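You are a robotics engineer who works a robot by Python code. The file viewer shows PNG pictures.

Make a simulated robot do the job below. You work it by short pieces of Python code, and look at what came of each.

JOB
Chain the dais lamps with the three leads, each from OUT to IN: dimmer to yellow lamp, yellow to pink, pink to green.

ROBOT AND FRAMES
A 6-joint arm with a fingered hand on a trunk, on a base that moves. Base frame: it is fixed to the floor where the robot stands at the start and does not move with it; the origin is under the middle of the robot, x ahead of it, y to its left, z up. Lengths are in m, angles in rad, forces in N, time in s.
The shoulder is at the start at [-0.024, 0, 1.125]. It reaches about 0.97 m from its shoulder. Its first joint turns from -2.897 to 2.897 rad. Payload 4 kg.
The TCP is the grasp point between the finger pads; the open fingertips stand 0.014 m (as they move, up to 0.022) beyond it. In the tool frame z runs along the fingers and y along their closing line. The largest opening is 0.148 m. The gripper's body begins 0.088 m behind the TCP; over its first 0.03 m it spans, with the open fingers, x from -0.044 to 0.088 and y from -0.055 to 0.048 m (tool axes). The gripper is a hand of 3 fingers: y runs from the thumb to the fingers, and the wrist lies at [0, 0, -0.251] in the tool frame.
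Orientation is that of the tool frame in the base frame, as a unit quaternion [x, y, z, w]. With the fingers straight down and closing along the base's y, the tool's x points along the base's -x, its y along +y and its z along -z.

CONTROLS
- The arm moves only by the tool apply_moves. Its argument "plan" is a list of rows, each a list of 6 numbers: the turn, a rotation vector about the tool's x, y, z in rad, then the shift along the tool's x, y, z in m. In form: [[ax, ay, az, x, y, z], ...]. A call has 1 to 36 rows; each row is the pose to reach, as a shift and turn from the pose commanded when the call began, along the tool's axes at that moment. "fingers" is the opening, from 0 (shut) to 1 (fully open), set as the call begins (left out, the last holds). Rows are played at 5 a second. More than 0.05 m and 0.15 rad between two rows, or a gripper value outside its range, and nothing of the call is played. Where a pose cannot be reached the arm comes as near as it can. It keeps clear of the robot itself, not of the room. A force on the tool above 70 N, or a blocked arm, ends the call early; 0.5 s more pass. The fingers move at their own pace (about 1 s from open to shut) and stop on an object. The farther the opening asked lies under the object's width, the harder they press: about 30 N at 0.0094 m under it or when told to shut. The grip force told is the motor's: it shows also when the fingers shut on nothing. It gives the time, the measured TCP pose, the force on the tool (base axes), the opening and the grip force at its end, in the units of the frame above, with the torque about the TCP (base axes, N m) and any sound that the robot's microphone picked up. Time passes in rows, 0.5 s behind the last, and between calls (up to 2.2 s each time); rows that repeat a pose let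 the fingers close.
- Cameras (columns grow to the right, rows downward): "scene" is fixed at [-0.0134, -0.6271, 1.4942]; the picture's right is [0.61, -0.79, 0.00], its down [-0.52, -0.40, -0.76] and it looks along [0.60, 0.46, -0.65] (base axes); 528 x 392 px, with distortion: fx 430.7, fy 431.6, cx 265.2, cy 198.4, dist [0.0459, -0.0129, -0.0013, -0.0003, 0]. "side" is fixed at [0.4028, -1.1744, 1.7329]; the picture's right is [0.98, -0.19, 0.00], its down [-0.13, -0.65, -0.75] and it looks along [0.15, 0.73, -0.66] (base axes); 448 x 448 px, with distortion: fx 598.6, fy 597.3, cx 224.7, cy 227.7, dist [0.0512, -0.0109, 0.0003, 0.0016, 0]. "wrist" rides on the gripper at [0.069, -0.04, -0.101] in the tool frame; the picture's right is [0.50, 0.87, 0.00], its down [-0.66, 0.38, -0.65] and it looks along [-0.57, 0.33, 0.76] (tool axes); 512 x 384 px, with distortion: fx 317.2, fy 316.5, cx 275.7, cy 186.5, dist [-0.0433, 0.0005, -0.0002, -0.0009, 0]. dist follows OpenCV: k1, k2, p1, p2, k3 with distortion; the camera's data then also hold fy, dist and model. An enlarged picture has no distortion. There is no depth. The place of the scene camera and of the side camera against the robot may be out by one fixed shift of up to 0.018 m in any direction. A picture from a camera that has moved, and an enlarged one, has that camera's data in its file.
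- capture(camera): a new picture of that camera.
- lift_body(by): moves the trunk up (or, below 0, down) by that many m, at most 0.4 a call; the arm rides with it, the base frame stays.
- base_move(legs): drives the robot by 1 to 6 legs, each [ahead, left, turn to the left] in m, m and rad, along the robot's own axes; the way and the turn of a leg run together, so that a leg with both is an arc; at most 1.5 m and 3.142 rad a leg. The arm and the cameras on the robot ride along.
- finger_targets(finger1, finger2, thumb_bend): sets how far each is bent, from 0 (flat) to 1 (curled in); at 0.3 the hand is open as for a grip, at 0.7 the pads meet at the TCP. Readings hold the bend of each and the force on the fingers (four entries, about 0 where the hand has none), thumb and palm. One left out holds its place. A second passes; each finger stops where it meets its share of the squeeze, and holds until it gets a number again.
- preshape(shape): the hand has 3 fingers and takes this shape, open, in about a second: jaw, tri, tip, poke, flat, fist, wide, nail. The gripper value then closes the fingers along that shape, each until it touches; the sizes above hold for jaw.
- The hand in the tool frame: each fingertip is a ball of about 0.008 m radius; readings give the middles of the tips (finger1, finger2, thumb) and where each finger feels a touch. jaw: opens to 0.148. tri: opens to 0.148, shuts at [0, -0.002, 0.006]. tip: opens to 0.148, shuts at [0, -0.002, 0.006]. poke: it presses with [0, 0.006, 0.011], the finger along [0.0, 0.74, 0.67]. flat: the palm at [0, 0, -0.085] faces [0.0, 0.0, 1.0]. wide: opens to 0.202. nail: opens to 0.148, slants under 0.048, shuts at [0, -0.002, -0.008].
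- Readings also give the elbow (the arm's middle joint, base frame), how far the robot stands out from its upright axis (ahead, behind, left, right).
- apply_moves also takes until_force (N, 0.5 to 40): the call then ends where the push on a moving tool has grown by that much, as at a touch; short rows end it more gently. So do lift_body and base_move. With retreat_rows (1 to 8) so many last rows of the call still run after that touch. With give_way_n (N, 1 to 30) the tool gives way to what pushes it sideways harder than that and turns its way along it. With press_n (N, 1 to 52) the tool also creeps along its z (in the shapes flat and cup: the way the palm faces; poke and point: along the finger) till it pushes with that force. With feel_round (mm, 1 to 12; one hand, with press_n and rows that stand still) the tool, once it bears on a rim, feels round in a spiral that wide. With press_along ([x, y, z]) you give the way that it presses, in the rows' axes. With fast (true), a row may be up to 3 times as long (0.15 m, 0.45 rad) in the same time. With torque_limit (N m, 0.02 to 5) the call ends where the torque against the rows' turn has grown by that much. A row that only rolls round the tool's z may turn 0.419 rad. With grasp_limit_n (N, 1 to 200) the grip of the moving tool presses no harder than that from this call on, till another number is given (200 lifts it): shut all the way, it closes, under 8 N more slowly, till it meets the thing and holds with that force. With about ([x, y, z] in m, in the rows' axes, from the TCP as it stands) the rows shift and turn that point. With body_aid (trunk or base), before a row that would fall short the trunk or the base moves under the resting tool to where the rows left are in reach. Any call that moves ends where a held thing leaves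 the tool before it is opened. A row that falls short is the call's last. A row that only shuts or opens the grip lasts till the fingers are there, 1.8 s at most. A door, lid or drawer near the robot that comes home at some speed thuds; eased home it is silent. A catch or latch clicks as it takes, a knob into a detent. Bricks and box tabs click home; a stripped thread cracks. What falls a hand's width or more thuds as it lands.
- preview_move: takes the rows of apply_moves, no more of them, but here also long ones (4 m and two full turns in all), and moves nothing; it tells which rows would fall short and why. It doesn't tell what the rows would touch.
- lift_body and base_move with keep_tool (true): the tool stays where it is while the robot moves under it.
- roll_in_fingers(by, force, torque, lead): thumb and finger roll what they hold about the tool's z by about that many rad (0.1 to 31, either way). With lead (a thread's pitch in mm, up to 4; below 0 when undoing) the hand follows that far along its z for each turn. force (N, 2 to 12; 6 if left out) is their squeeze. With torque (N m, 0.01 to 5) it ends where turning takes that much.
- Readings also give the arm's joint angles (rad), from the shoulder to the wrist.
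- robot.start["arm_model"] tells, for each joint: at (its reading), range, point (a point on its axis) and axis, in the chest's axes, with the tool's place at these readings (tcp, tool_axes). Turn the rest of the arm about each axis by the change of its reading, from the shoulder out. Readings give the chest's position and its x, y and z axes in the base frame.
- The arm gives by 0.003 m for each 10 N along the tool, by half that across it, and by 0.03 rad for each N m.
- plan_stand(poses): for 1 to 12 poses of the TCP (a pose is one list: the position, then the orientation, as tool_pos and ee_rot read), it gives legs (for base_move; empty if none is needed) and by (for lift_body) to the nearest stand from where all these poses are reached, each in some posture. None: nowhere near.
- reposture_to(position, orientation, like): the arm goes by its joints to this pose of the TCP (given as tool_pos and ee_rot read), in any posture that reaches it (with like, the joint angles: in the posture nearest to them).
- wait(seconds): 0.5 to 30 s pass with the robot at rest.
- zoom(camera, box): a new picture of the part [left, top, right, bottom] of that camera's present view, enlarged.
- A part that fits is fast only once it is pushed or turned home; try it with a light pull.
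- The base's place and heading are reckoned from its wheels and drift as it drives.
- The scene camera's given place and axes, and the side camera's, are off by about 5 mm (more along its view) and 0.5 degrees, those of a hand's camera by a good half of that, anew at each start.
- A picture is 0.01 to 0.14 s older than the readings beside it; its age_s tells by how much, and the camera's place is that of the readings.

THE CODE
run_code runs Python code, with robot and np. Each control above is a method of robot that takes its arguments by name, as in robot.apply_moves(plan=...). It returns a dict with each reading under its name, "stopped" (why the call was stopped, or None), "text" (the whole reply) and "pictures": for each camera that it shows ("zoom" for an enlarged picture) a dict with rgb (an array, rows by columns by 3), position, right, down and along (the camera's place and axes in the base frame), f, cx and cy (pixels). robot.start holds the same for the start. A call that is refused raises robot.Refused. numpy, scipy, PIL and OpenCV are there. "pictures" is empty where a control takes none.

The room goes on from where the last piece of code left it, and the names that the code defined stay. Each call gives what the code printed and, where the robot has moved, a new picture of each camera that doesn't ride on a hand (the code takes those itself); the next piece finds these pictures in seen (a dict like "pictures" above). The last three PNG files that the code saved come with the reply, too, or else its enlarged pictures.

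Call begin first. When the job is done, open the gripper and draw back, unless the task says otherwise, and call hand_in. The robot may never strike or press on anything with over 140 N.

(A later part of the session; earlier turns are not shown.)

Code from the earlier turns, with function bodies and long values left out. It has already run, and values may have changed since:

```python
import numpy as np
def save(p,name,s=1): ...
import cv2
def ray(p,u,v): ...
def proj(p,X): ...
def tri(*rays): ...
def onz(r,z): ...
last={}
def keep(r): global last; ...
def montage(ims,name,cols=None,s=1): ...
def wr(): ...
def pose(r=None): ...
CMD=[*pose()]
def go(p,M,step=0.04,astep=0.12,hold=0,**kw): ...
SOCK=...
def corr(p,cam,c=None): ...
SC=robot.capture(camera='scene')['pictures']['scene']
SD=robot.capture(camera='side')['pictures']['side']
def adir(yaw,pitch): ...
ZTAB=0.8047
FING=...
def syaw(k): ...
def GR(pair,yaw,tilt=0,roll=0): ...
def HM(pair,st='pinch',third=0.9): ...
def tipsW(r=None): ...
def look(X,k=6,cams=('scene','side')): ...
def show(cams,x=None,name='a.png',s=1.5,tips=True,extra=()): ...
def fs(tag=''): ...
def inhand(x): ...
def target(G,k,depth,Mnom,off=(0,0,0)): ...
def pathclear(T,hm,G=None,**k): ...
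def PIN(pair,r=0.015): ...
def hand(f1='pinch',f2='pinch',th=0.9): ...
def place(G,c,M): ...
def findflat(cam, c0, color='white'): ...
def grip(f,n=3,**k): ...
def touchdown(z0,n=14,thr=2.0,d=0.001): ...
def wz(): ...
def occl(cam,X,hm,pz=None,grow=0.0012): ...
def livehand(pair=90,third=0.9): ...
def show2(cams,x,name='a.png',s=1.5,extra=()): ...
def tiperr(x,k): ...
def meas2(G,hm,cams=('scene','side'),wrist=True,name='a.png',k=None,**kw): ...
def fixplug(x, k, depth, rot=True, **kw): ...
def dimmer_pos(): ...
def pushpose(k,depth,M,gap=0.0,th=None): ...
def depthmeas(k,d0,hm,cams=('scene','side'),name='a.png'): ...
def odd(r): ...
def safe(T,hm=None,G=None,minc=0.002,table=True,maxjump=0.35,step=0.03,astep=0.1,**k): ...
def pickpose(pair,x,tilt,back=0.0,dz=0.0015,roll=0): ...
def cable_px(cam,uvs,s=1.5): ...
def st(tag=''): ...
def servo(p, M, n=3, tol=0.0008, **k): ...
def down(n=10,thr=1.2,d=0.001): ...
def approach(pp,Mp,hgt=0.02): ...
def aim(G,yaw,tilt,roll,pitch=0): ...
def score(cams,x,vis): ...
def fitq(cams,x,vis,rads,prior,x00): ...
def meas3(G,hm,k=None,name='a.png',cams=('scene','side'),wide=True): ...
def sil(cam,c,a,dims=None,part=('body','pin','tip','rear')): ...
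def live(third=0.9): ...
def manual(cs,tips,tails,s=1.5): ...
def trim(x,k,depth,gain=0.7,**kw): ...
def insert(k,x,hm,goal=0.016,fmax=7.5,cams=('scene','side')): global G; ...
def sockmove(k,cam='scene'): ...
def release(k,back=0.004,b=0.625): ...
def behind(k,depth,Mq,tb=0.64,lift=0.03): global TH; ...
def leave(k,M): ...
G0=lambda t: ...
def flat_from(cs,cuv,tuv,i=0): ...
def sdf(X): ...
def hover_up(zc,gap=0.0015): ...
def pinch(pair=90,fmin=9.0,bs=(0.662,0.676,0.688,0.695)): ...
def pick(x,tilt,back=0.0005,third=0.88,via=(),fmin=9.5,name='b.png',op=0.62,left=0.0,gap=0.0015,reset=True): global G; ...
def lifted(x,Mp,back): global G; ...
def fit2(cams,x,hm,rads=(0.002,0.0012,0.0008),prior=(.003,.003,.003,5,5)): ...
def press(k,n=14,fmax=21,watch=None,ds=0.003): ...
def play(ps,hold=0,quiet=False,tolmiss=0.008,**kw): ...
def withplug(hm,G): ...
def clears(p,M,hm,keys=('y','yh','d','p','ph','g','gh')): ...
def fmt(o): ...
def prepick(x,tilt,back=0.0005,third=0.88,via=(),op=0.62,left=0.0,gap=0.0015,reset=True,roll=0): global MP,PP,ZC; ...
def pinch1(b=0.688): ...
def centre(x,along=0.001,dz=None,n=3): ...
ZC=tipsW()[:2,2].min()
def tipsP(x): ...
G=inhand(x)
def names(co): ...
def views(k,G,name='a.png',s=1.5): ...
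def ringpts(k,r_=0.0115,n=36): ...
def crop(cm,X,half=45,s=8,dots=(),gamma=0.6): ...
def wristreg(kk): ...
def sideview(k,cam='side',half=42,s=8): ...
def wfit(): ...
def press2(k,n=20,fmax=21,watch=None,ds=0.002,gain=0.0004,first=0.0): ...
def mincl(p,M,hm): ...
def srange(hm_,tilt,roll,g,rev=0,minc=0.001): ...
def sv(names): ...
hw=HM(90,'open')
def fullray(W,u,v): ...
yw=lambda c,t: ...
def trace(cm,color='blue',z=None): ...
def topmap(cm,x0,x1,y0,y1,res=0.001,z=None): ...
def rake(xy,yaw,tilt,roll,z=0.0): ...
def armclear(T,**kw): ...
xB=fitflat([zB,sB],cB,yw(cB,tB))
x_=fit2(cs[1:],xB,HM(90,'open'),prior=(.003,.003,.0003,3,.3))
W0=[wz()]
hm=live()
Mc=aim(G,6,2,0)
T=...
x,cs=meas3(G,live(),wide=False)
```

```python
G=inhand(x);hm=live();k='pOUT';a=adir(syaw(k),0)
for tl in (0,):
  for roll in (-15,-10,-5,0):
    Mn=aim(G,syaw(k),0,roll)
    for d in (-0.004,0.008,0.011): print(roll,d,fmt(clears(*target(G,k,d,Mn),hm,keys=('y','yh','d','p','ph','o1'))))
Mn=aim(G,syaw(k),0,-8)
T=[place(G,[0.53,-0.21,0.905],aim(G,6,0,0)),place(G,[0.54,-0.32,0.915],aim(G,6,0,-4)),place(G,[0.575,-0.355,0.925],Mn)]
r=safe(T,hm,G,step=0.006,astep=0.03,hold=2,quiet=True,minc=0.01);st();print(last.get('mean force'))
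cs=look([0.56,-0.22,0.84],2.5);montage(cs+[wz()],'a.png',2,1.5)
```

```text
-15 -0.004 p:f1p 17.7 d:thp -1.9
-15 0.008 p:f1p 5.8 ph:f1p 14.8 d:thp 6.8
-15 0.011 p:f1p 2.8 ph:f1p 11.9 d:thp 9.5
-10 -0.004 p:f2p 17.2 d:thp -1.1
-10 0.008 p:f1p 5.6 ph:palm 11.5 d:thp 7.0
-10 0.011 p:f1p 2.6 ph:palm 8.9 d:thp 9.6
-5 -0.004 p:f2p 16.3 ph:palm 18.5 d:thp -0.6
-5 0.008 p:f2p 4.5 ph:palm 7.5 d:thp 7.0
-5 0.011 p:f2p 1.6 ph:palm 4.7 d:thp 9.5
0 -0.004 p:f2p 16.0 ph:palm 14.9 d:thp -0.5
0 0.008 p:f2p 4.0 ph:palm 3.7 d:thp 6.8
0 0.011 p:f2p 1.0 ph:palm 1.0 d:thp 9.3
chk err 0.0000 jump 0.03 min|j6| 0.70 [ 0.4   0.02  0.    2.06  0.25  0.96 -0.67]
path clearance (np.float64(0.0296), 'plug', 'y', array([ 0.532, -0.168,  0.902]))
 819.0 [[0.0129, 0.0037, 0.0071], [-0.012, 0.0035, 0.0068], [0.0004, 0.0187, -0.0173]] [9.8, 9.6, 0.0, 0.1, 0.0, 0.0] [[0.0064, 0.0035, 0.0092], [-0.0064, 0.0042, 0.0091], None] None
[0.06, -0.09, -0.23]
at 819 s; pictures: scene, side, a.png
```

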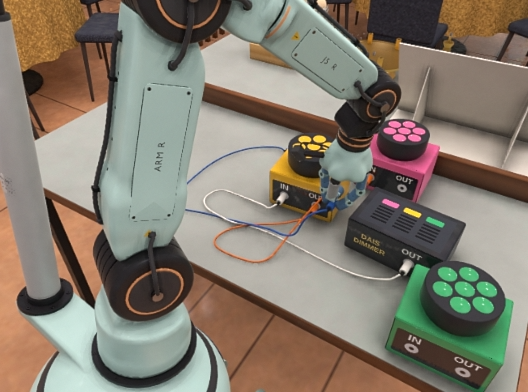

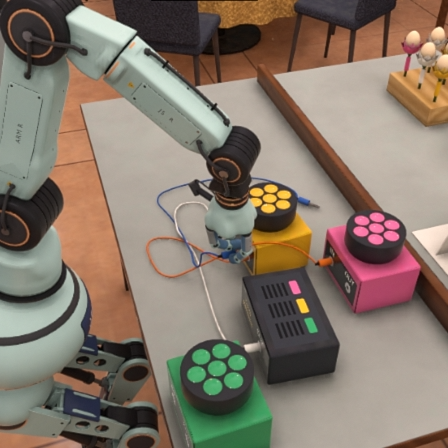

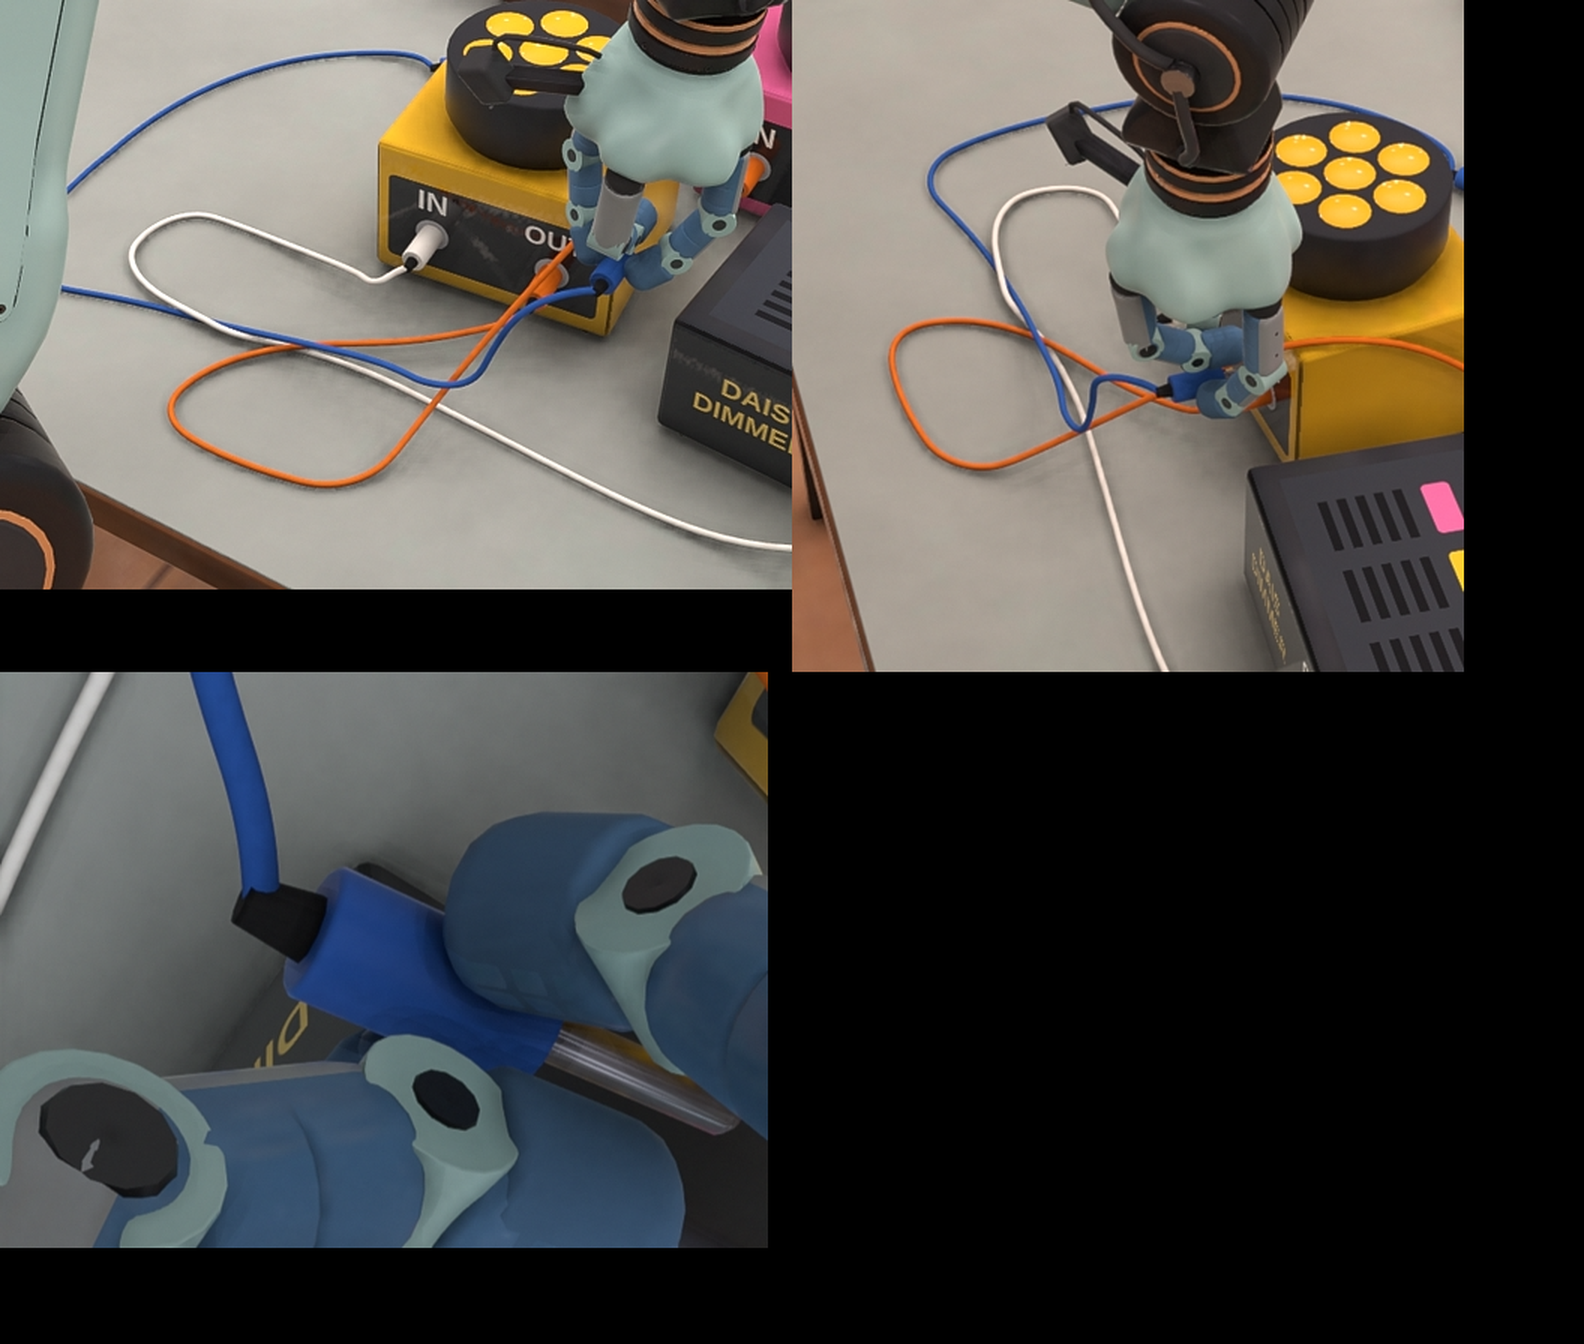

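```python
def fint(b):
    ks=[0.8,0.9,1.0];A=np.array([FING[q] for q in ks]);return [tuple(np.interp(b,ks,A[:,i,j]) for j in range(2)) for i in range(4)]
def live2(bt):
    FING['tmp']=fint(bt);S_,nm=hand('pinch','pinch','tmp');S_=S_.copy();tp=np.array(last['fingertips'])
    for i in range(2):
        blk=S_[i*18:(i+1)*18];d=tp[i]-blk[-1,:3];blk[:,:3]+=np.linspace(0,1,18)[:,None]*d
    return S_,nm
for bt in (0.85,0.9,0.93,0.96):
    for d in (-0.005,-0.002,0.008,0.011): print(bt,np.round(fint(bt)[3],4),d,fmt(clears(*target(G,k,d,Mn),live2(bt),keys=('y','yh','d','p','ph','o1'))))
T=[place(G,[0.535,-0.37,0.90],Mn),place(G,[0.53,-0.38,0.85],Mn)]
r=safe(T,hm,G,step=0.006,astep=0.03,hold=2,quiet=True,minc=0.01);st();w0=wz()
keep(robot.finger_targets(thumb_bend=0.935));keep(robot.wait(seconds=1));st();fs()
montage([w0,wz()],'a.png',2,1.5)
```

```text
0.85 [-0.0175 -0.0183] -0.005 p:f2p 17.7 d:thm -0.2
0.85 [-0.0175 -0.0183] -0.002 p:f2p 14.8 ph:palm 18.9 d:thp 0.7
0.85 [-0.0175 -0.0183] 0.008 p:f2p 5.4 ph:palm 9.8 d:thp 6.9
0.85 [-0.0175 -0.0183] 0.011 p:f1p 2.6 ph:palm 7.1 d:thp 9.3
0.9 [-0.022  -0.0236] -0.005 p:f2p 17.7 d:thp 0.9
0.9 [-0.022  -0.0236] -0.002 p:f2p 14.8 ph:palm 18.9 d:thp 2.0
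0.9 [-0.022  -0.0236] 0.008 p:f2p 5.4 ph:palm 9.8 d:thp 8.8
0.9 [-0.022  -0.0236] 0.011 p:f1p 2.6 ph:palm 7.1 d:thp 11.3
0.93 [-0.0241 -0.0282] -0.005 p:thd 17.3 d:thp 1.7
0.93 [-0.0241 -0.0282] -0.002 p:thd 14.3 ph:palm 18.9 d:thp 3.0
0.93 [-0.0241 -0.0282] 0.008 p:thd 4.3 ph:palm 9.8 d:thp 10.1
0.93 [-0.0241 -0.0282] 0.011 p:thd 1.3 ph:palm 7.1 d:thp 12.7
0.96 [-0.0262 -0.0328] -0.005 p:thd 15.3 d:thp 2.6
0.96 [-0.0262 -0.0328] -0.002 p:thd 12.3 ph:palm 18.9 d:thp 4.1
0.96 [-0.0262 -0.0328] 0.008 p:thd 2.3 ph:palm 9.8 d:thp 11.4
0.96 [-0.0262 -0.0328] 0.011 p:thd -0.7 ph:palm 7.1 d:thp 14.0
chk err 0.0000 jump 0.02 min|j6| 0.73 [ 0.5   0.1   0.    2.24  0.33  0.73 -0.87]
path clearance (np.float64(0.0202), 'plug', 'd', array([ 0.531, -0.376,  0.881]))
 823.2 [[0.0122, 0.0043, 0.0069], [-0.012, 0.0035, 0.0068], [0.0004, 0.0187, -0.0173]] [9.9, 9.8, 0.0, 0.0, 0.1, 0.0] [[0.0071, 0.0043, 0.009], [-0.0076, 0.0044, 0.0085], None] None
 825.1 [[0.0109, 0.0036, 0.0084], [-0.0134, 0.0037, 0.0081], [-0.0001, 0.0245, -0.0259]] [7.2, 7.3, 0.1, 0.0, 0.0, 0.0] [[0.006, 0.0035, 0.0101], [-0.0077, 0.0036, 0.0104], None] None
 825.1 [0.67, 0.66, 0.94] [[0.0109, 0.0036, 0.0084], [-0.0134, 0.0037, 0.0081], [-0.0001, 0.0245, -0.0259]] [7.2, 7.3, 0.1, 0.0, 0.0, 0.0] 0.0263 7.6 None
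at 825 s; pictures: scene, side, a.png
```

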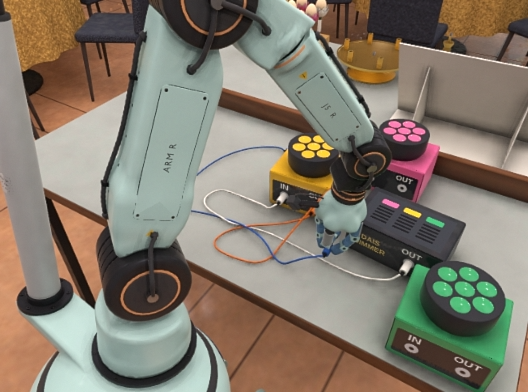

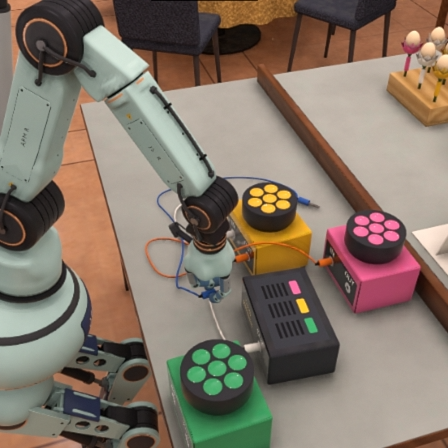

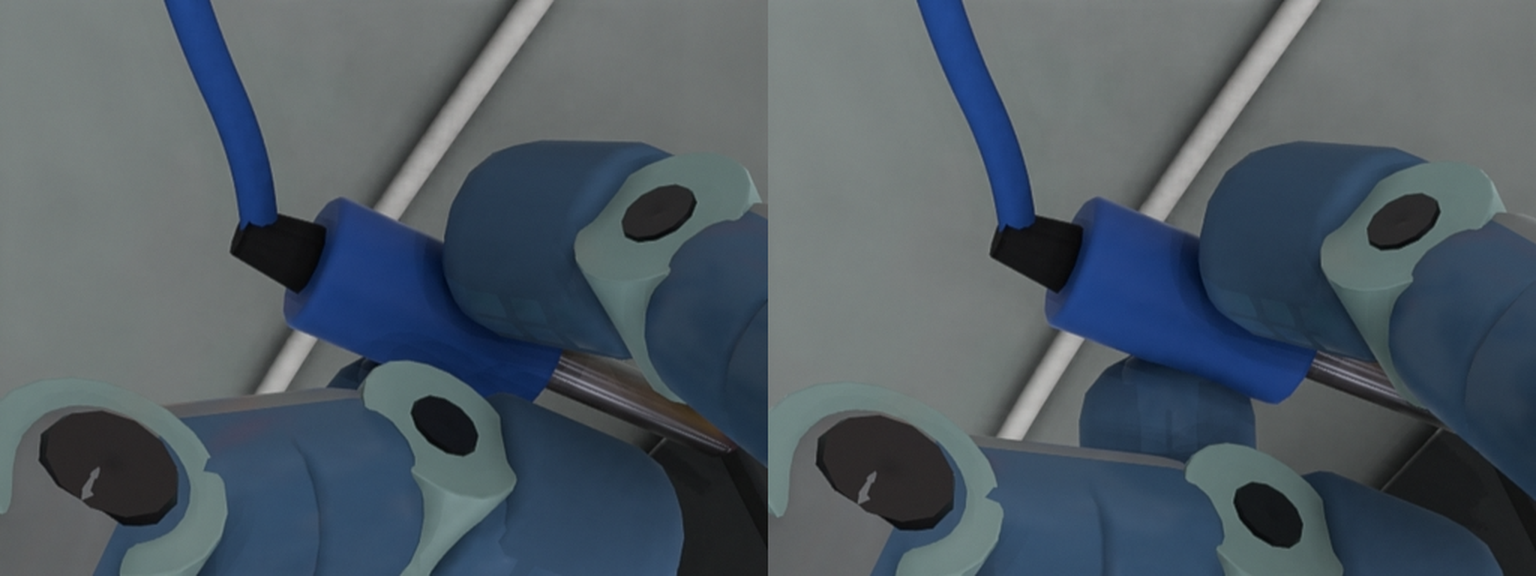

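```python
for i in range(3):
    keep(robot.wait(seconds=1.5));st()
x,cs=meas3(G,live2(0.92),wide=False);print(inhand(x),G);tipsP(x)
```

```text
826.6 [[0.0109, 0.0036, 0.0084], [-0.0134, 0.0037, 0.0081], [-0.0001, 0.0245, -0.0259]] [7.1, 7.1, 0.1, 0.0, 0.0, 0.0] [[0.0064, 0.0027, 0.0095], [-0.0085, 0.0035, 0.0103], None] None
 828.1 [[0.0109, 0.0036, 0.0084], [-0.0134, 0.0037, 0.0081], [-0.0001, 0.0245, -0.0259]] [7.1, 7.2, 0.0, 0.1, 0.1, 0.0] [[0.0062, 0.0033, 0.0096], [-0.0079, 0.0043, 0.0102], None] None
 829.6 [[0.0109, 0.0036, 0.0084], [-0.0134, 0.0037, 0.0081], [-0.0001, 0.0245, -0.0259]] [7.1, 7.3, 0.0, 0.0, 0.0, 0.1] [[0.0064, 0.003, 0.0102], [-0.0083, 0.0036, 0.0101], None] None
plug [ 0.5293 -0.3788  0.8469 10.6955 -2.1078] woff [-1.  -0.2] inl 101/108 [38, 36, 34]
(array([-0.0014,  0.0002,  0.0117]), array([0.0529, 0.9964, 0.0665])) (array([-0.0007,  0.001 ,  0.008 ]), array([-0.0212,  0.9997,  0.0125]))
tips in plug frame [[  3.8  11.4   5.3]
 [  2.6 -12.6   2.1]]
at 830 s; pictures: scene, side, a.png
```

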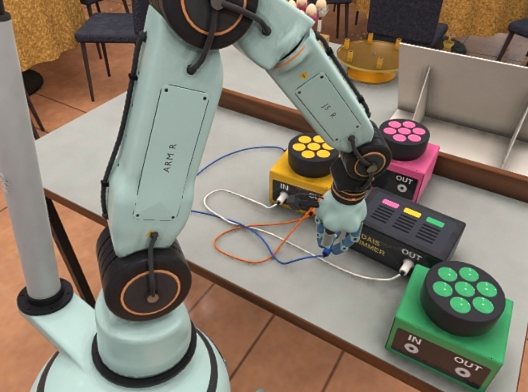

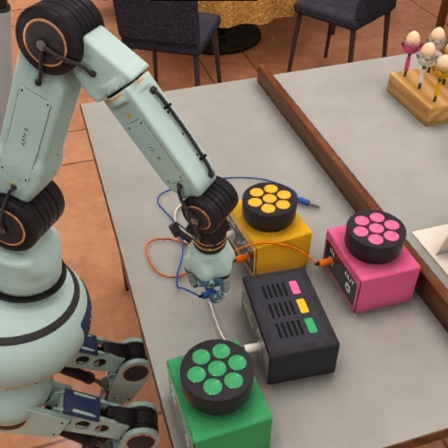

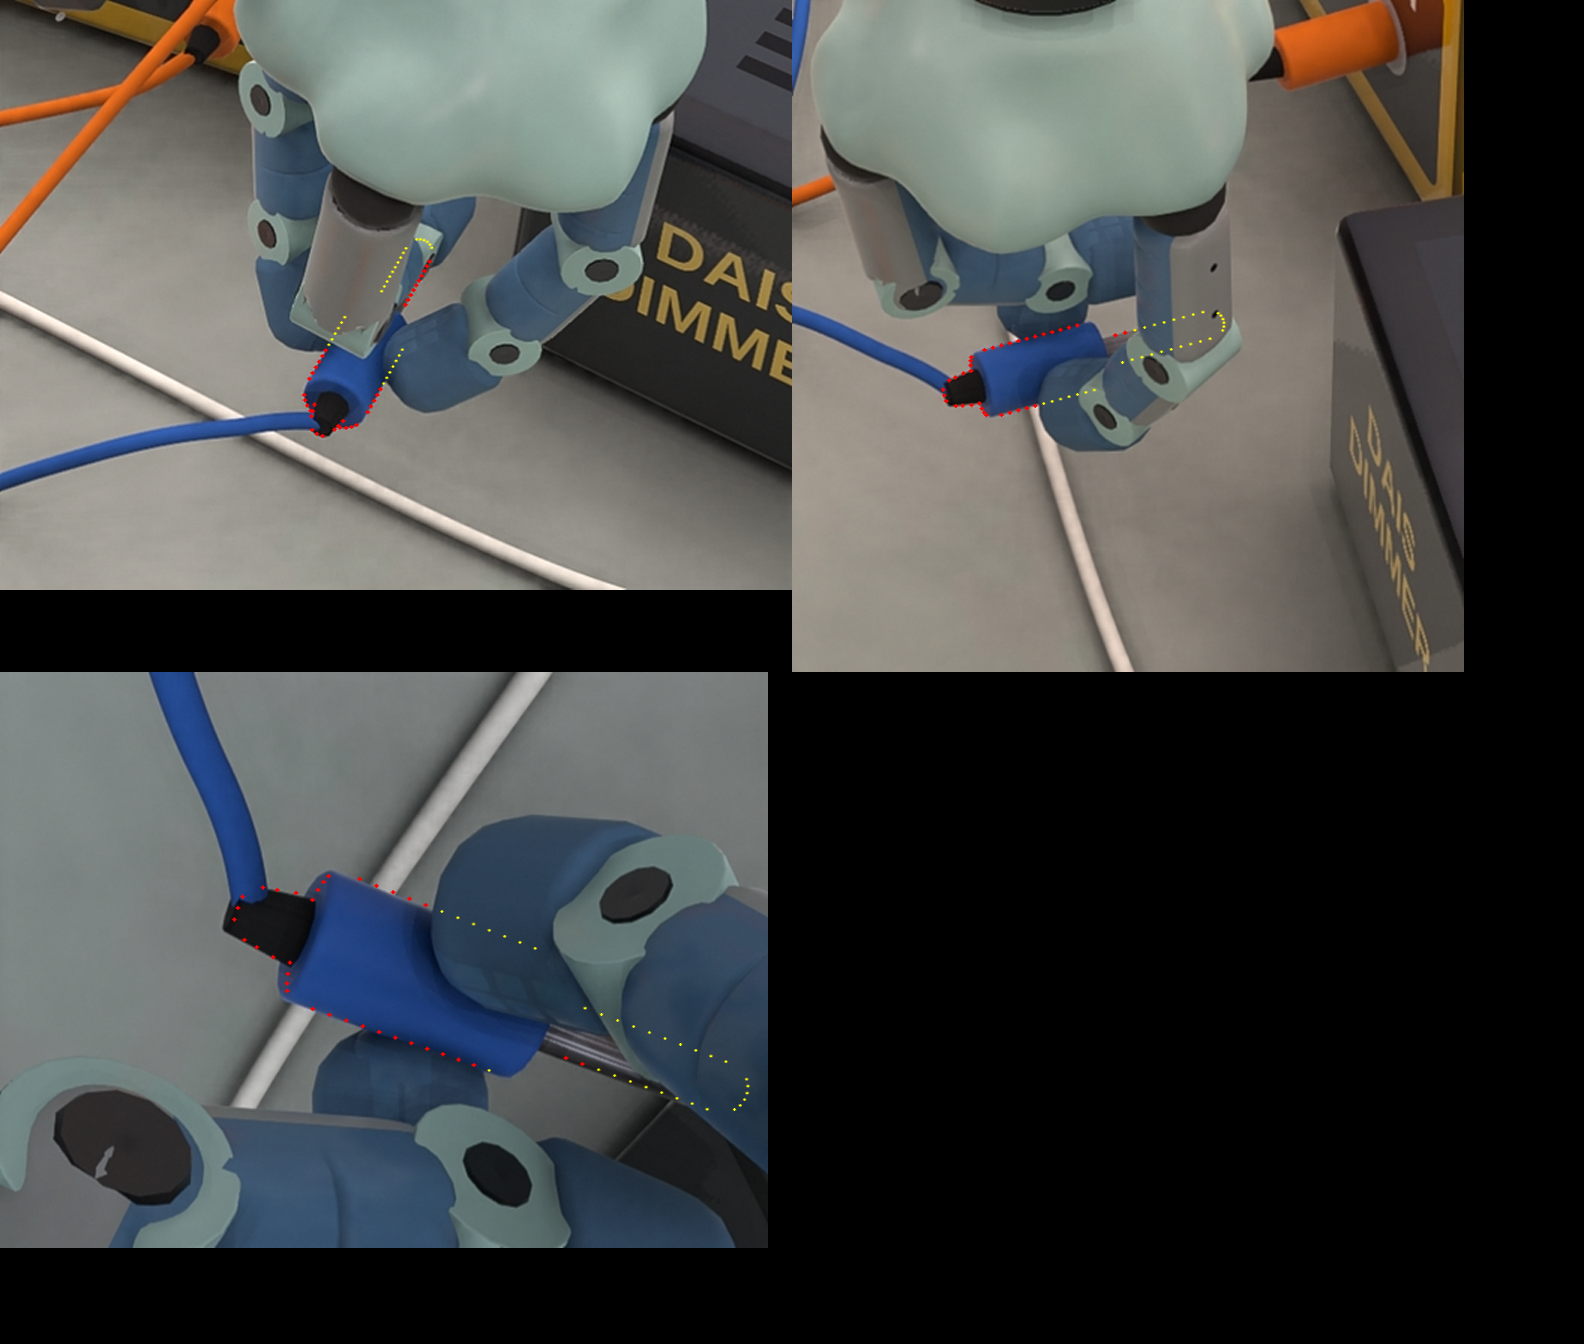

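```python
G=inhand(x);hm=live2(0.92)
for roll in (-12,-8,-4,0):
    Mn=aim(G,syaw(k),0,roll)
    for d in (-0.005,-0.002,0.008,0.011,0.013): print(roll,d,fmt(clears(*target(G,k,d,Mn),hm,keys=('y','yh','d','p','ph','o1'))))
for roll in (-8,0,4):
    Mn=aim(G,syaw(k),0,roll);P_t,M_t=target(G,k,-0.002,Mn)
    hmw=(hm[0][:,:3]@M_t.T+P_t,hm[0][:,3])
    for cam,full in (('scene',SC),('side',SD)):
        o=corr(full,cam)['position'];res=[]
        for dd in (0.0,-0.005,-0.012,-0.02,-0.03):
            X=SOCK[k]+a*dd;u=(o-X)/np.linalg.norm(o-X);w_=hmw[0]-X;t_=np.clip(w_@u,0,None);res.append(round((np.linalg.norm(w_-t_[:,None]*u,axis=1)-hmw[1]).min()*1000,1))
        print(roll,cam,'sight clearance',res)
```

```text
-12 -0.005 p:f1p 18.5 d:thp 2.9
-12 -0.002 p:f1p 15.6 d:thp 3.6
-12 0.008 p:f1p 5.8 ph:f1p 14.1 d:thp 9.2
-12 0.011 p:f1p 3.0 ph:f1p 11.2 d:thp 11.5
-12 0.013 p:f1p 1.1 ph:f1p 9.2 d:thp 13.2
-8 -0.005 p:f1p 18.2 d:thp 3.3
-8 -0.002 p:f1p 15.3 d:thp 3.9
-8 0.008 p:f1p 5.3 ph:f1p 13.5 d:thp 9.3
-8 0.011 p:f1p 2.4 ph:f1p 10.6 d:thp 11.6
-8 0.013 p:f1p 0.5 ph:f1p 8.6 d:thp 13.2
-4 -0.005 p:f1p 18.1 d:thp 3.5
-4 -0.002 p:f1p 15.1 d:thp 4.0
-4 0.008 p:f1p 5.1 ph:palm 11.1 d:thp 9.3
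-4 0.011 p:f1p 2.1 ph:palm 8.3 d:thp 11.5
-4 0.013 p:f1p 0.1 ph:palm 6.5 d:thp 13.1
0 -0.005 p:f1p 18.1 d:thp 3.4
0 -0.002 p:f1p 15.1 ph:palm 17.9 d:thp 3.9
0 0.008 p:f1p 5.1 ph:palm 8.6 d:thp 9.0
0 0.011 p:f1p 2.1 ph:palm 5.7 d:thp 11.2
0 0.013 p:f1p 0.1 ph:palm 3.8 d:thp 12.8
-8 scene sight clearance [np.float64(-3.6), np.float64(-3.0), np.float64(-3.0), np.float64(-1.0), np.float64(3.4)]
-8 side sight clearance [np.float64(-7.3), np.float64(-5.0), np.float64(-3.7), np.float64(-2.3), np.float64(-0.9)]
0 scene sight clearance [np.float64(2.7), np.float64(3.5), np.float64(4.6), np.float64(4.5), np.float64(2.6)]
0 side sight clearance [np.float64(-4.4), np.float64(-5.9), np.float64(-8.5), np.float64(-8.0), np.float64(-4.6)]
4 scene sight clearance [np.float64(5.4), np.float64(5.7), np.float64(4.6), np.float64(3.5), np.float64(2.0)]
4 side sight clearance [np.float64(-0.0), np.float64(-2.2), np.float64(-5.2), np.float64(-8.7), np.float64(-6.2)]
at 830 s; pictures: none, as the robot has not moved
```

```python
Mn=aim(G,syaw(k),0,1);P_t,M_t=target(G,k,-0.005,Mn)
T=[place(G,[0.535,-0.365,0.915],Mn),place(G,[0.60,-0.36,0.93],Mn),place(G,[0.69,-0.37,0.935],Mn),place(G,[0.745,-0.40,0.93],Mn),(P_t+[0,0,0.075],M_t),(P_t+[0,0,0.04],M_t)]
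armclear(T);pathclear(T+[(P_t,M_t)],hm,G)
r=safe(T,hm,G,step=0.006,astep=0.03,hold=3,quiet=True,minc=0.003);st();print(last.get('mean force'))
x,cs=meas3(G,live2(0.92),k,wide=False);print(inhand(x),G);tipsP(x)
save(wr()['rgb'],'b.png',2)
```

```text
arm clearance (np.float64(0.145), 'ph') min j4 1.44
path clearance (np.float64(0.0033), 'thp', 'd', array([ 0.758, -0.416,  0.856]))
chk err 0.0000 jump 0.03 min|j6| 0.73 [ 0.32  0.45  0.    1.48  0.08  0.96 -0.4 ]
path clearance (np.float64(0.005), 'plug', 'p', array([ 0.758, -0.416,  0.916]))
STOP/short: stopped in row 29: the held thing left the tool; the commanded pose is now the measured one miss [ 0.0002 -0.0008 -0.0006]
time: 843.6
 843.6 [[0.0093, 0.0066, 0.0063], [-0.0101, 0.0074, 0.0062], [-0.0001, 0.0245, -0.0259]] [0.1, 0.0, 0.1, 0.0, 0.0, 0.0] None stopped in row 29: the held thing left the tool; the commanded pose is now the measured one
[0.18, 0.15, 0.12]
plug [ 0.7571 -0.4149  0.8821 -1.114   5.5738] woff [-0.1  0.2] inl 25/36 [24, 11, 1]
tip depth/left/up mm [-6.9881 -3.1032 42.2494] dyaw -7.1 pitch 5.6
(array([ 0.0017, -0.0016,  0.013 ]), array([-0.0723,  0.9971, -0.0246])) (array([-0.0014,  0.0002,  0.0117]), array([0.0529, 0.9964, 0.0665]))
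tips in plug frame [[  7.8   8.2   6.4]
 [ 10.  -11.    6.6]]
at 844 s; pictures: scene, side, a.png, b.png
```

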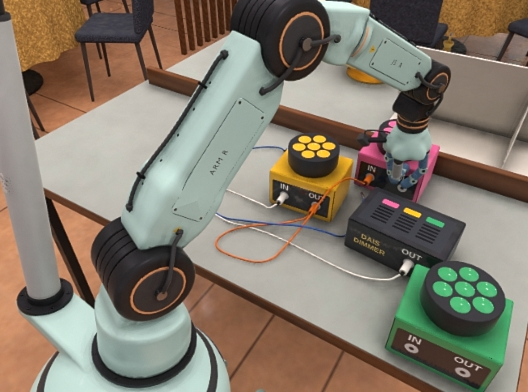

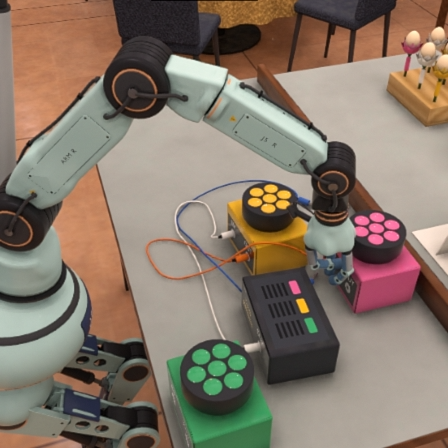

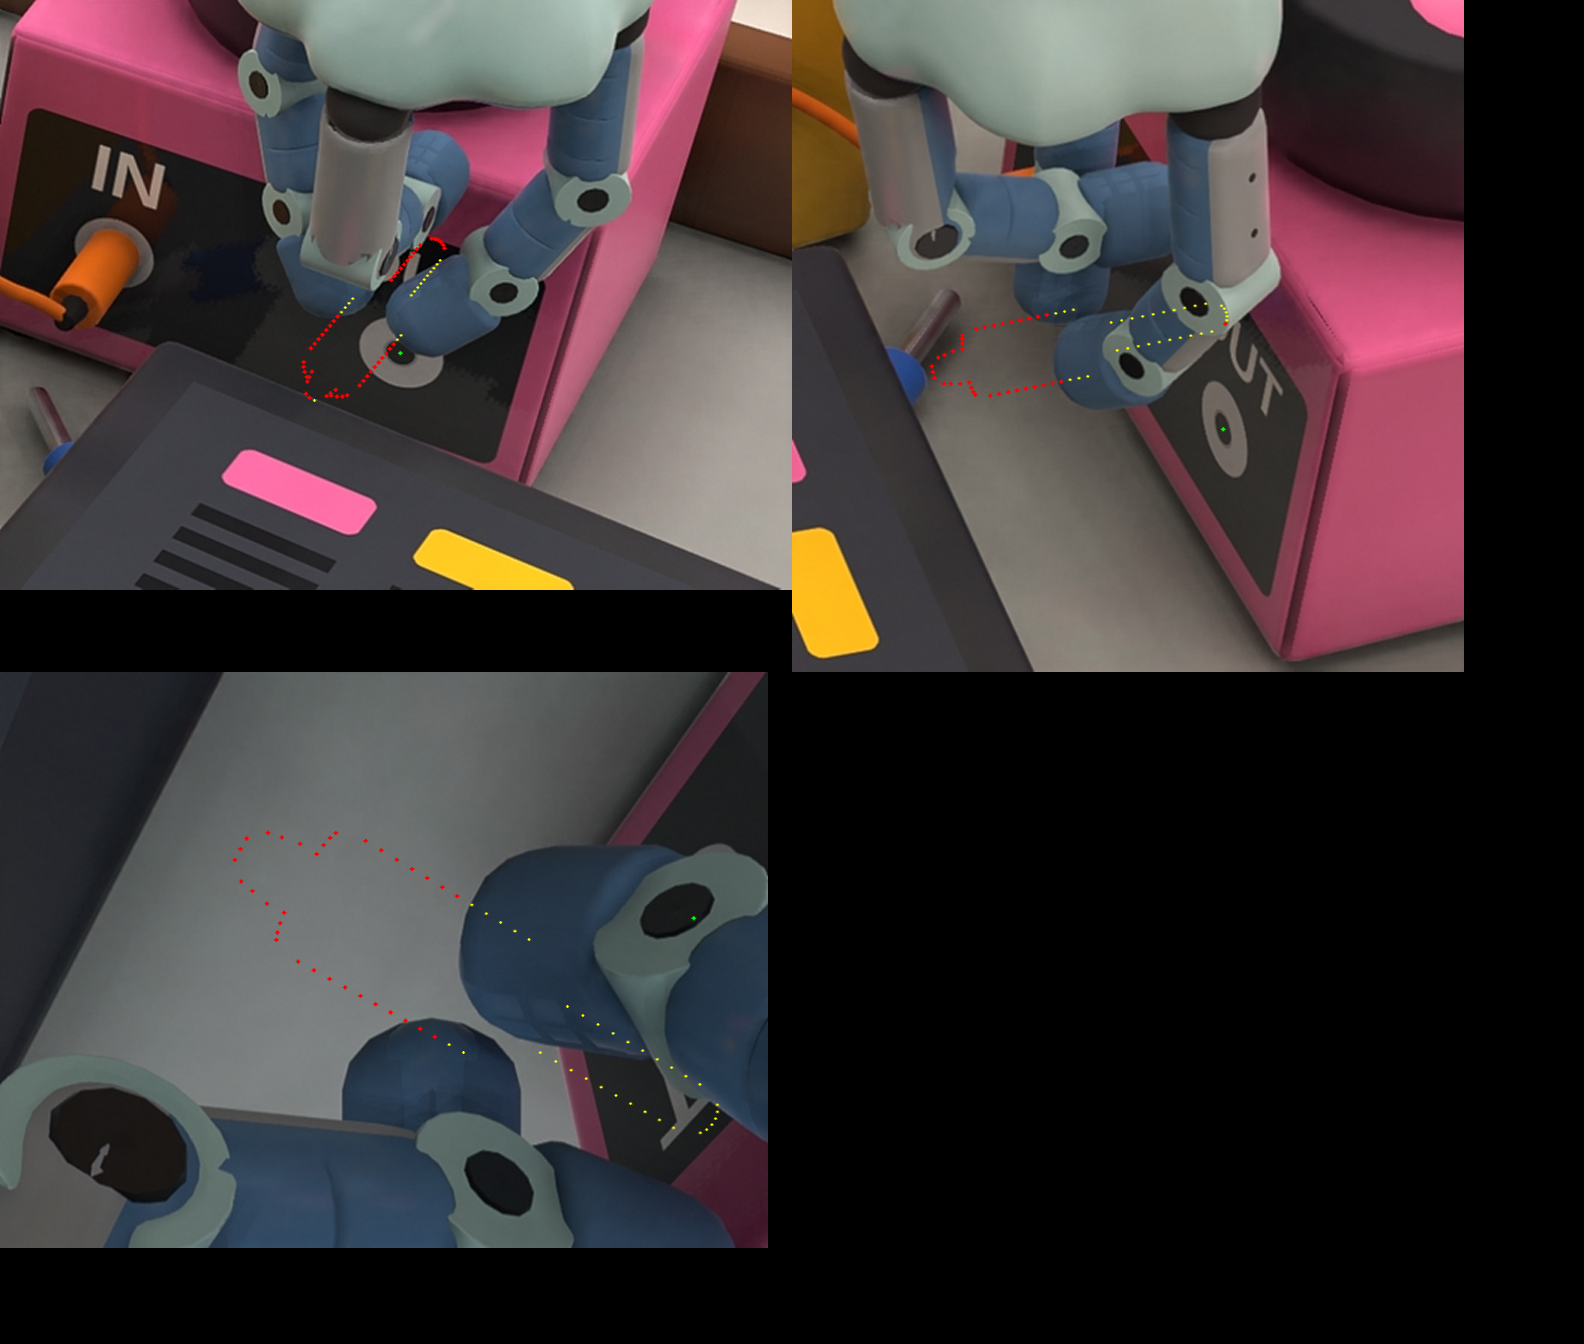

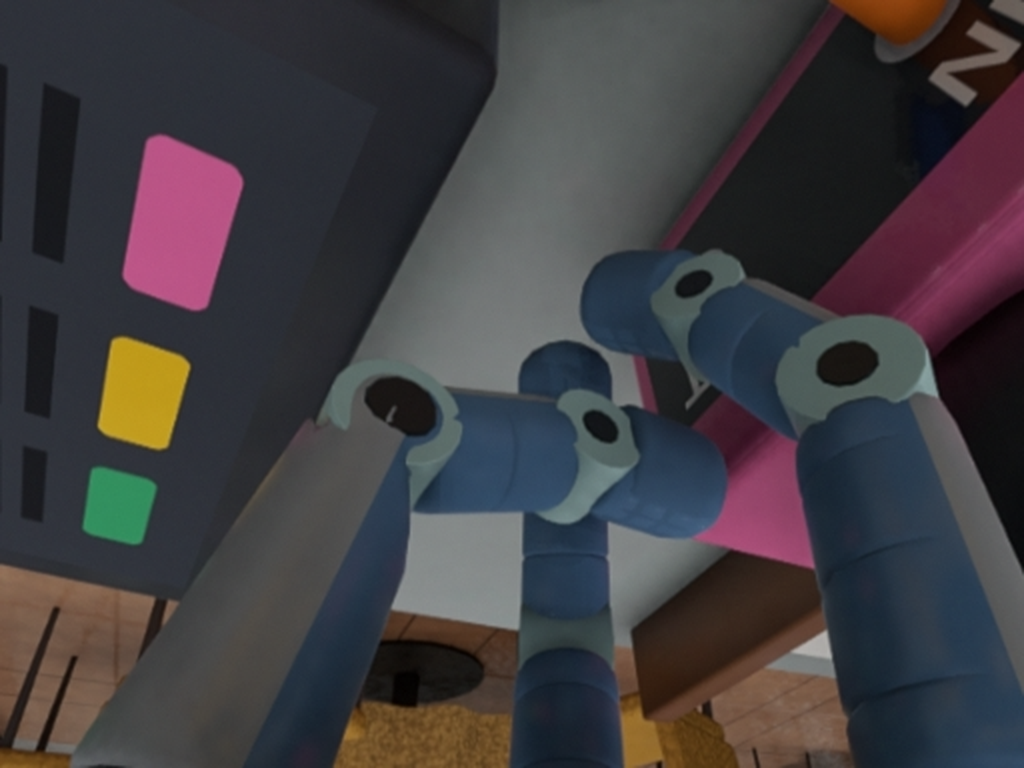

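```python
print(last['text'][:900])
CMD[:]=pose();hs=hand('shut','shut',0.9)
safe([(CMD[0]+[-0.005,0,0.06],CMD[1]),(np.array([0.70,-0.37,0.97]),GR(90,0,10,-15))],hs,step=0.015,astep=0.06,hold=3,quiet=True)
grip(0.45,4)
W=corr(wr(),'wrist');save(W['rgb'],'b.png',2)
cs=look([0.73,-0.36,0.82],4);montage(cs,'a.png',2,1.5)
```

```text
time: 843.6
tool_pos: [0.7579, -0.4164, 0.8952]
ee_rot: [0.688, 0.725, 0.021, 0.03]
force: [0.1, -0.1, -0.1]
mean force: [0.18, 0.15, 0.12]
ft_torque: [0.02, 0.0, -0.01]
width: 0.023
finger_force: 0.1
shape: fingers
bend: [0.68, 0.68, 0.94]
finger forces: [0.1, 0.0, 0.1, 0.0, 0.0, 0.0]
fingertips: [[0.0093, 0.0066, 0.0063], [-0.0101, 0.0074, 0.0062], [-0.0001, 0.0245, -0.0259]]
joint angles: [0.318, 0.443, 0.0, 1.485, 0.086, 0.956, -0.405]
elbow: [0.4416, -0.3097, 1.2925]
joints allow a turn about the tool's z of: [3.316, -2.618]
trunk travel left (down, up): [-0.16, 0.157]
robot x, y, heading: [0.2344, -0.2502, 0.005]
stands out: [0.564, 0.315, 0.353, 0.26]
chest position: [0.1672, -0.2495, 1.0172]
chest axes: [[0.9813, 0.0052, -0.1924], [-0.0053, 1.0, 0.0], [0.1924, 0.001, 0.9813]]
stopped in row 29: the held thing left the tool; the commanded pose is now the measured one
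chk err 0.0000 jump 0.06 min|j6| 0.98 [ 0.43  0.21  0.    1.7   0.45  1.05 -0.61]
path clearance (np.float64(0.0263), 'thd', 'p', array([ 0.758, -0.416,  0.9  ]))
at 848 s; pictures: scene, side, b.png, a.png
```

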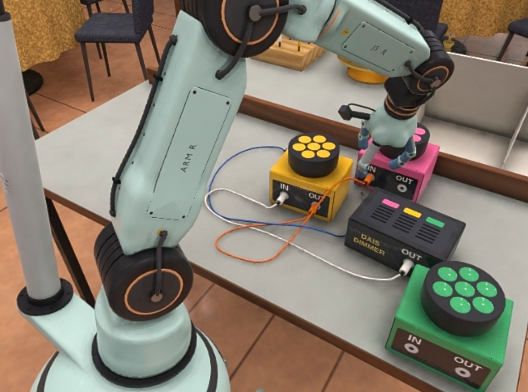

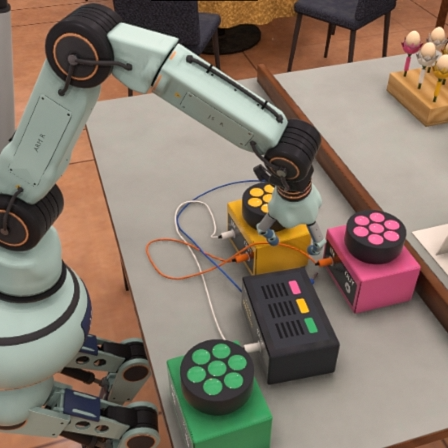

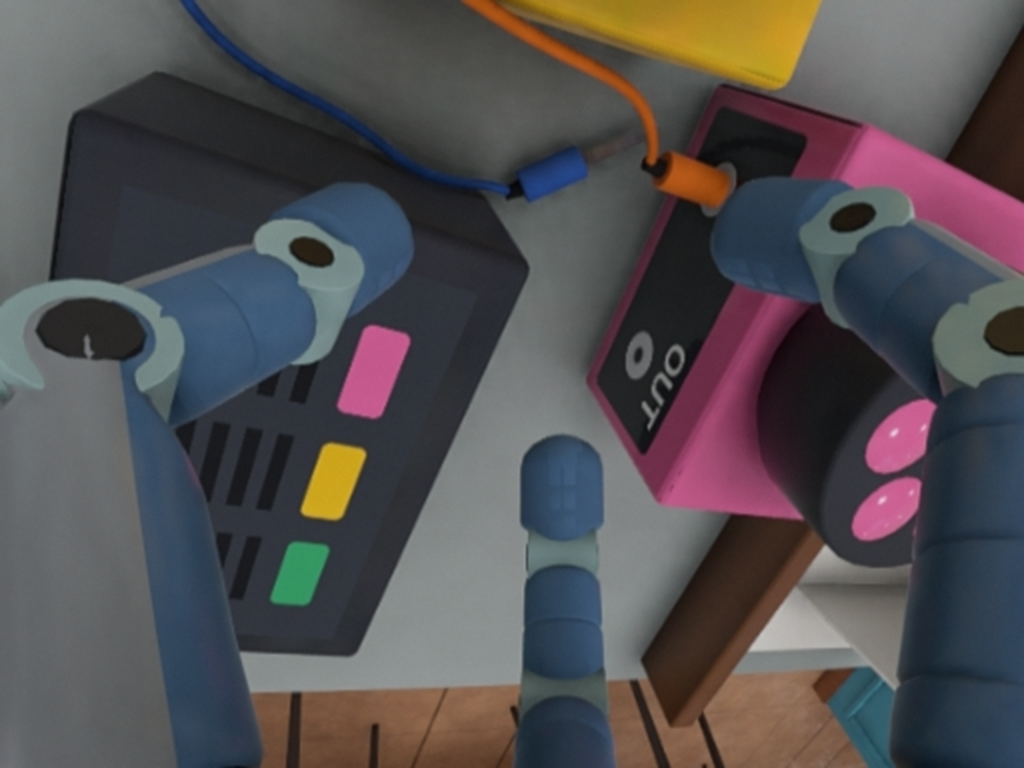

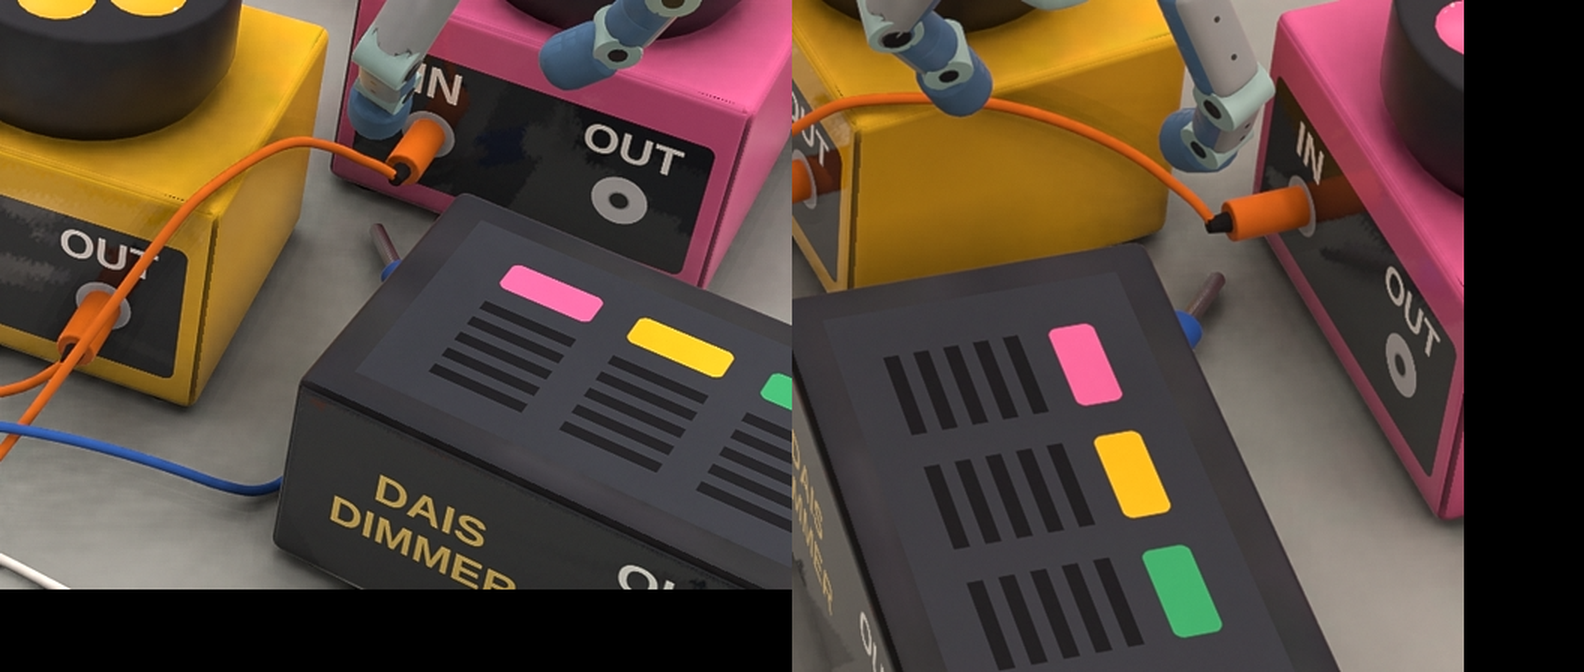

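```python
cB=onz(ray(W,553/2,173/2),ZTAB+0.0075);tB=onz(ray(W,645/2,133/2),ZTAB+0.0075);print(cB,yw(cB,tB))
def bluemask(cm):
    hsv=cv2.cvtColor(cm['rgb'],cv2.COLOR_RGB2HSV).astype(int)
    return ((abs(hsv[...,0]-110)<9)&(hsv[...,1]>140)&(hsv[...,2]>50)).astype(np.uint8)
def curve3d(cs,ys,x0,x1,z1=0.90,mask=bluemask):
    D=[cv2.GaussianBlur(mask(c).astype(np.float32),(0,0),2.0) for c in cs];out=[]
    for y_ in ys:
        X,Z=np.meshgrid(np.arange(x0,x1,0.0005),np.arange(ZTAB,z1,0.0005));P_=np.stack([X.ravel(),np.full(X.size,y_),Z.ravel()],1);sc=np.ones(len(P_))
        for c,d in zip(cs,D):
            uv=proj(c,P_).astype(np.float32).reshape(X.shape+(2,));sc*=cv2.remap(d,uv[...,0],uv[...,1],cv2.INTER_LINEAR).ravel()
        i=sc.argmax();out.append(np.r_[P_[i],sc[i]])
    return np.array(out)
cs=look([0.56,-0.28,0.82],4.5);C3=curve3d(cs,np.arange(-0.20,-0.37,-0.01),0.48,0.64);print(C3.round(4))
ims=[]
for c in cs:
    im=cv2.resize(c['rgb'],None,fx=1.5,fy=1.5)
    for u,v in proj(c,C3[C3[:,3]>0.1,:3])*1.5: cv2.circle(im,(int(u),int(v)),2,(255,0,0),-1)
    ims.append(im)
montage(ims,'a.png',2)
```

```text
[ 0.7444 -0.3583  0.8087] 46.52120525764878
[[ 0.534  -0.2     0.8127  0.753 ]
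 [ 0.5365 -0.21    0.8157  0.6885]
 [ 0.539  -0.22    0.8177  0.6936]
 [ 0.541  -0.23    0.8207  0.7027]
 [ 0.5435 -0.24    0.8237  0.7194]
 [ 0.5465 -0.25    0.8267  0.7566]
 [ 0.548  -0.26    0.8312  0.7745]
 [ 0.5525 -0.27    0.8327  0.7888]
 [ 0.5555 -0.28    0.8357  0.8032]
 [ 0.5585 -0.29    0.8382  0.8125]
 [ 0.5635 -0.3     0.8377  0.8193]
 [ 0.57   -0.31    0.8352  0.7964]
 [ 0.5765 -0.32    0.8317  0.8243]
 [ 0.583  -0.33    0.8287  0.8221]
 [ 0.59   -0.34    0.8237  0.7893]
 [ 0.5965 -0.35    0.8192  0.7853]
 [ 0.5985 -0.36    0.8207  0.4237]]
at 848 s; pictures: a.png
```

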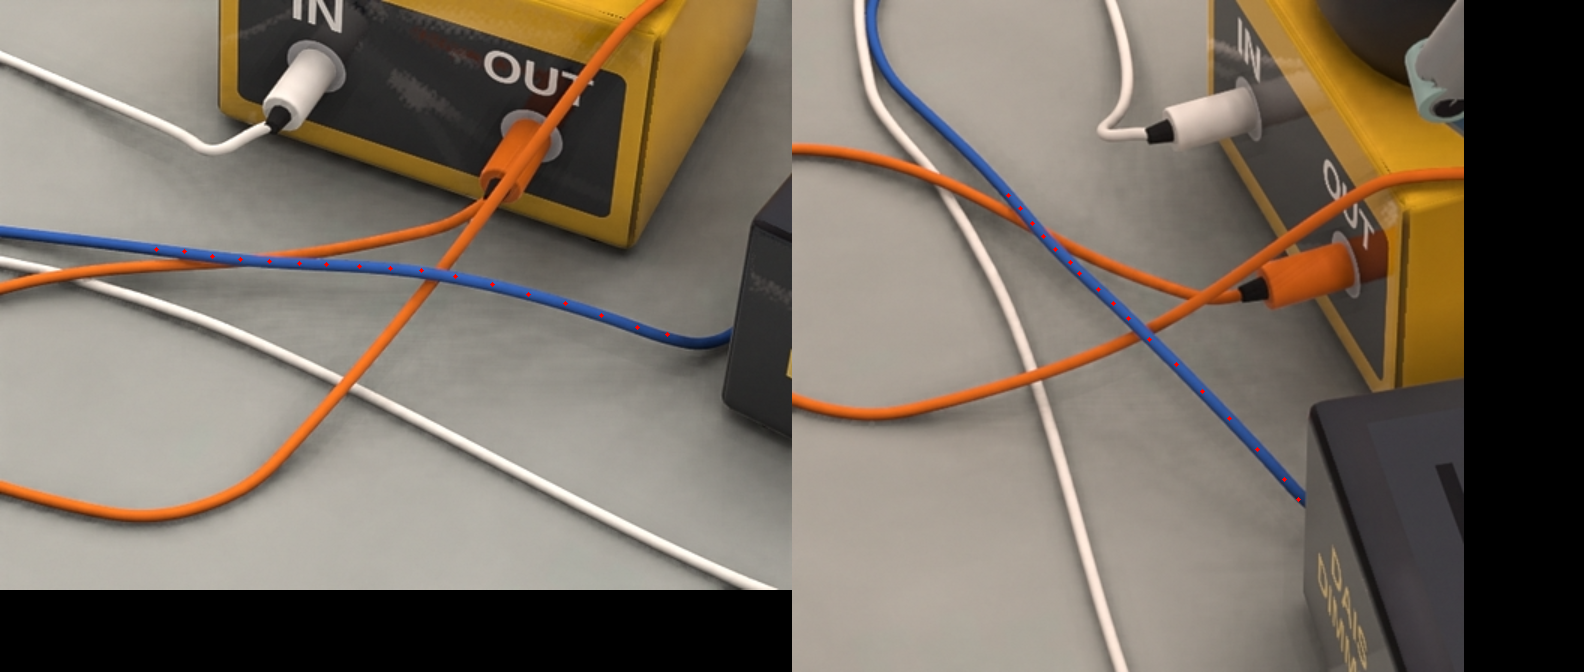

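```python
OB2=[];sv(['pOUT'])
for P_,M_ in [([0.70,-0.40,0.96],GR(90,30,15,0)),([0.66,-0.40,0.96],GR(90,60,30,10))]:
    if safe([(np.array(P_),M_)],hw,step=0.02,astep=0.08,hold=4,quiet=True,minc=0.015): sv(['pOUT'])
X,e=tri(*[(o,d) for _,o,d in OB2]);print('pOUT by wrist - model',(X-SOCK['pOUT'])*1000,e)
cs=look(tipsW().mean(0),5);show(cs,None,'a.png')
```

```text
[('pOUT', array([-0.8,  0.2, -0.7]))]
chk err 0.0000 jump 0.07 min|j6| 0.90 [ 0.43  0.18  0.    1.75  0.37  0.9  -1.15]
path clearance (np.float64(0.0552), 'f1d', 'yh', array([ 0.7  , -0.372,  0.97 ]))
[('pOUT', array([ 1.4, -0.6,  1.5]))]
chk err 0.0000 jump 0.14 min|j6| 0.88 [ 0.64  0.14  0.    1.95  0.83  0.97 -2.22]
path clearance (np.float64(0.0621), 'f1d', 'd', array([ 0.66, -0.4 ,  0.96]))
[('pOUT', array([-0. , -0.9, -0.1]))]
pOUT by wrist - model [ 0.5778 -0.4735 -0.1375] [0.0016 0.0018 0.0005]
at 853 s; pictures: scene, side, a.png
```

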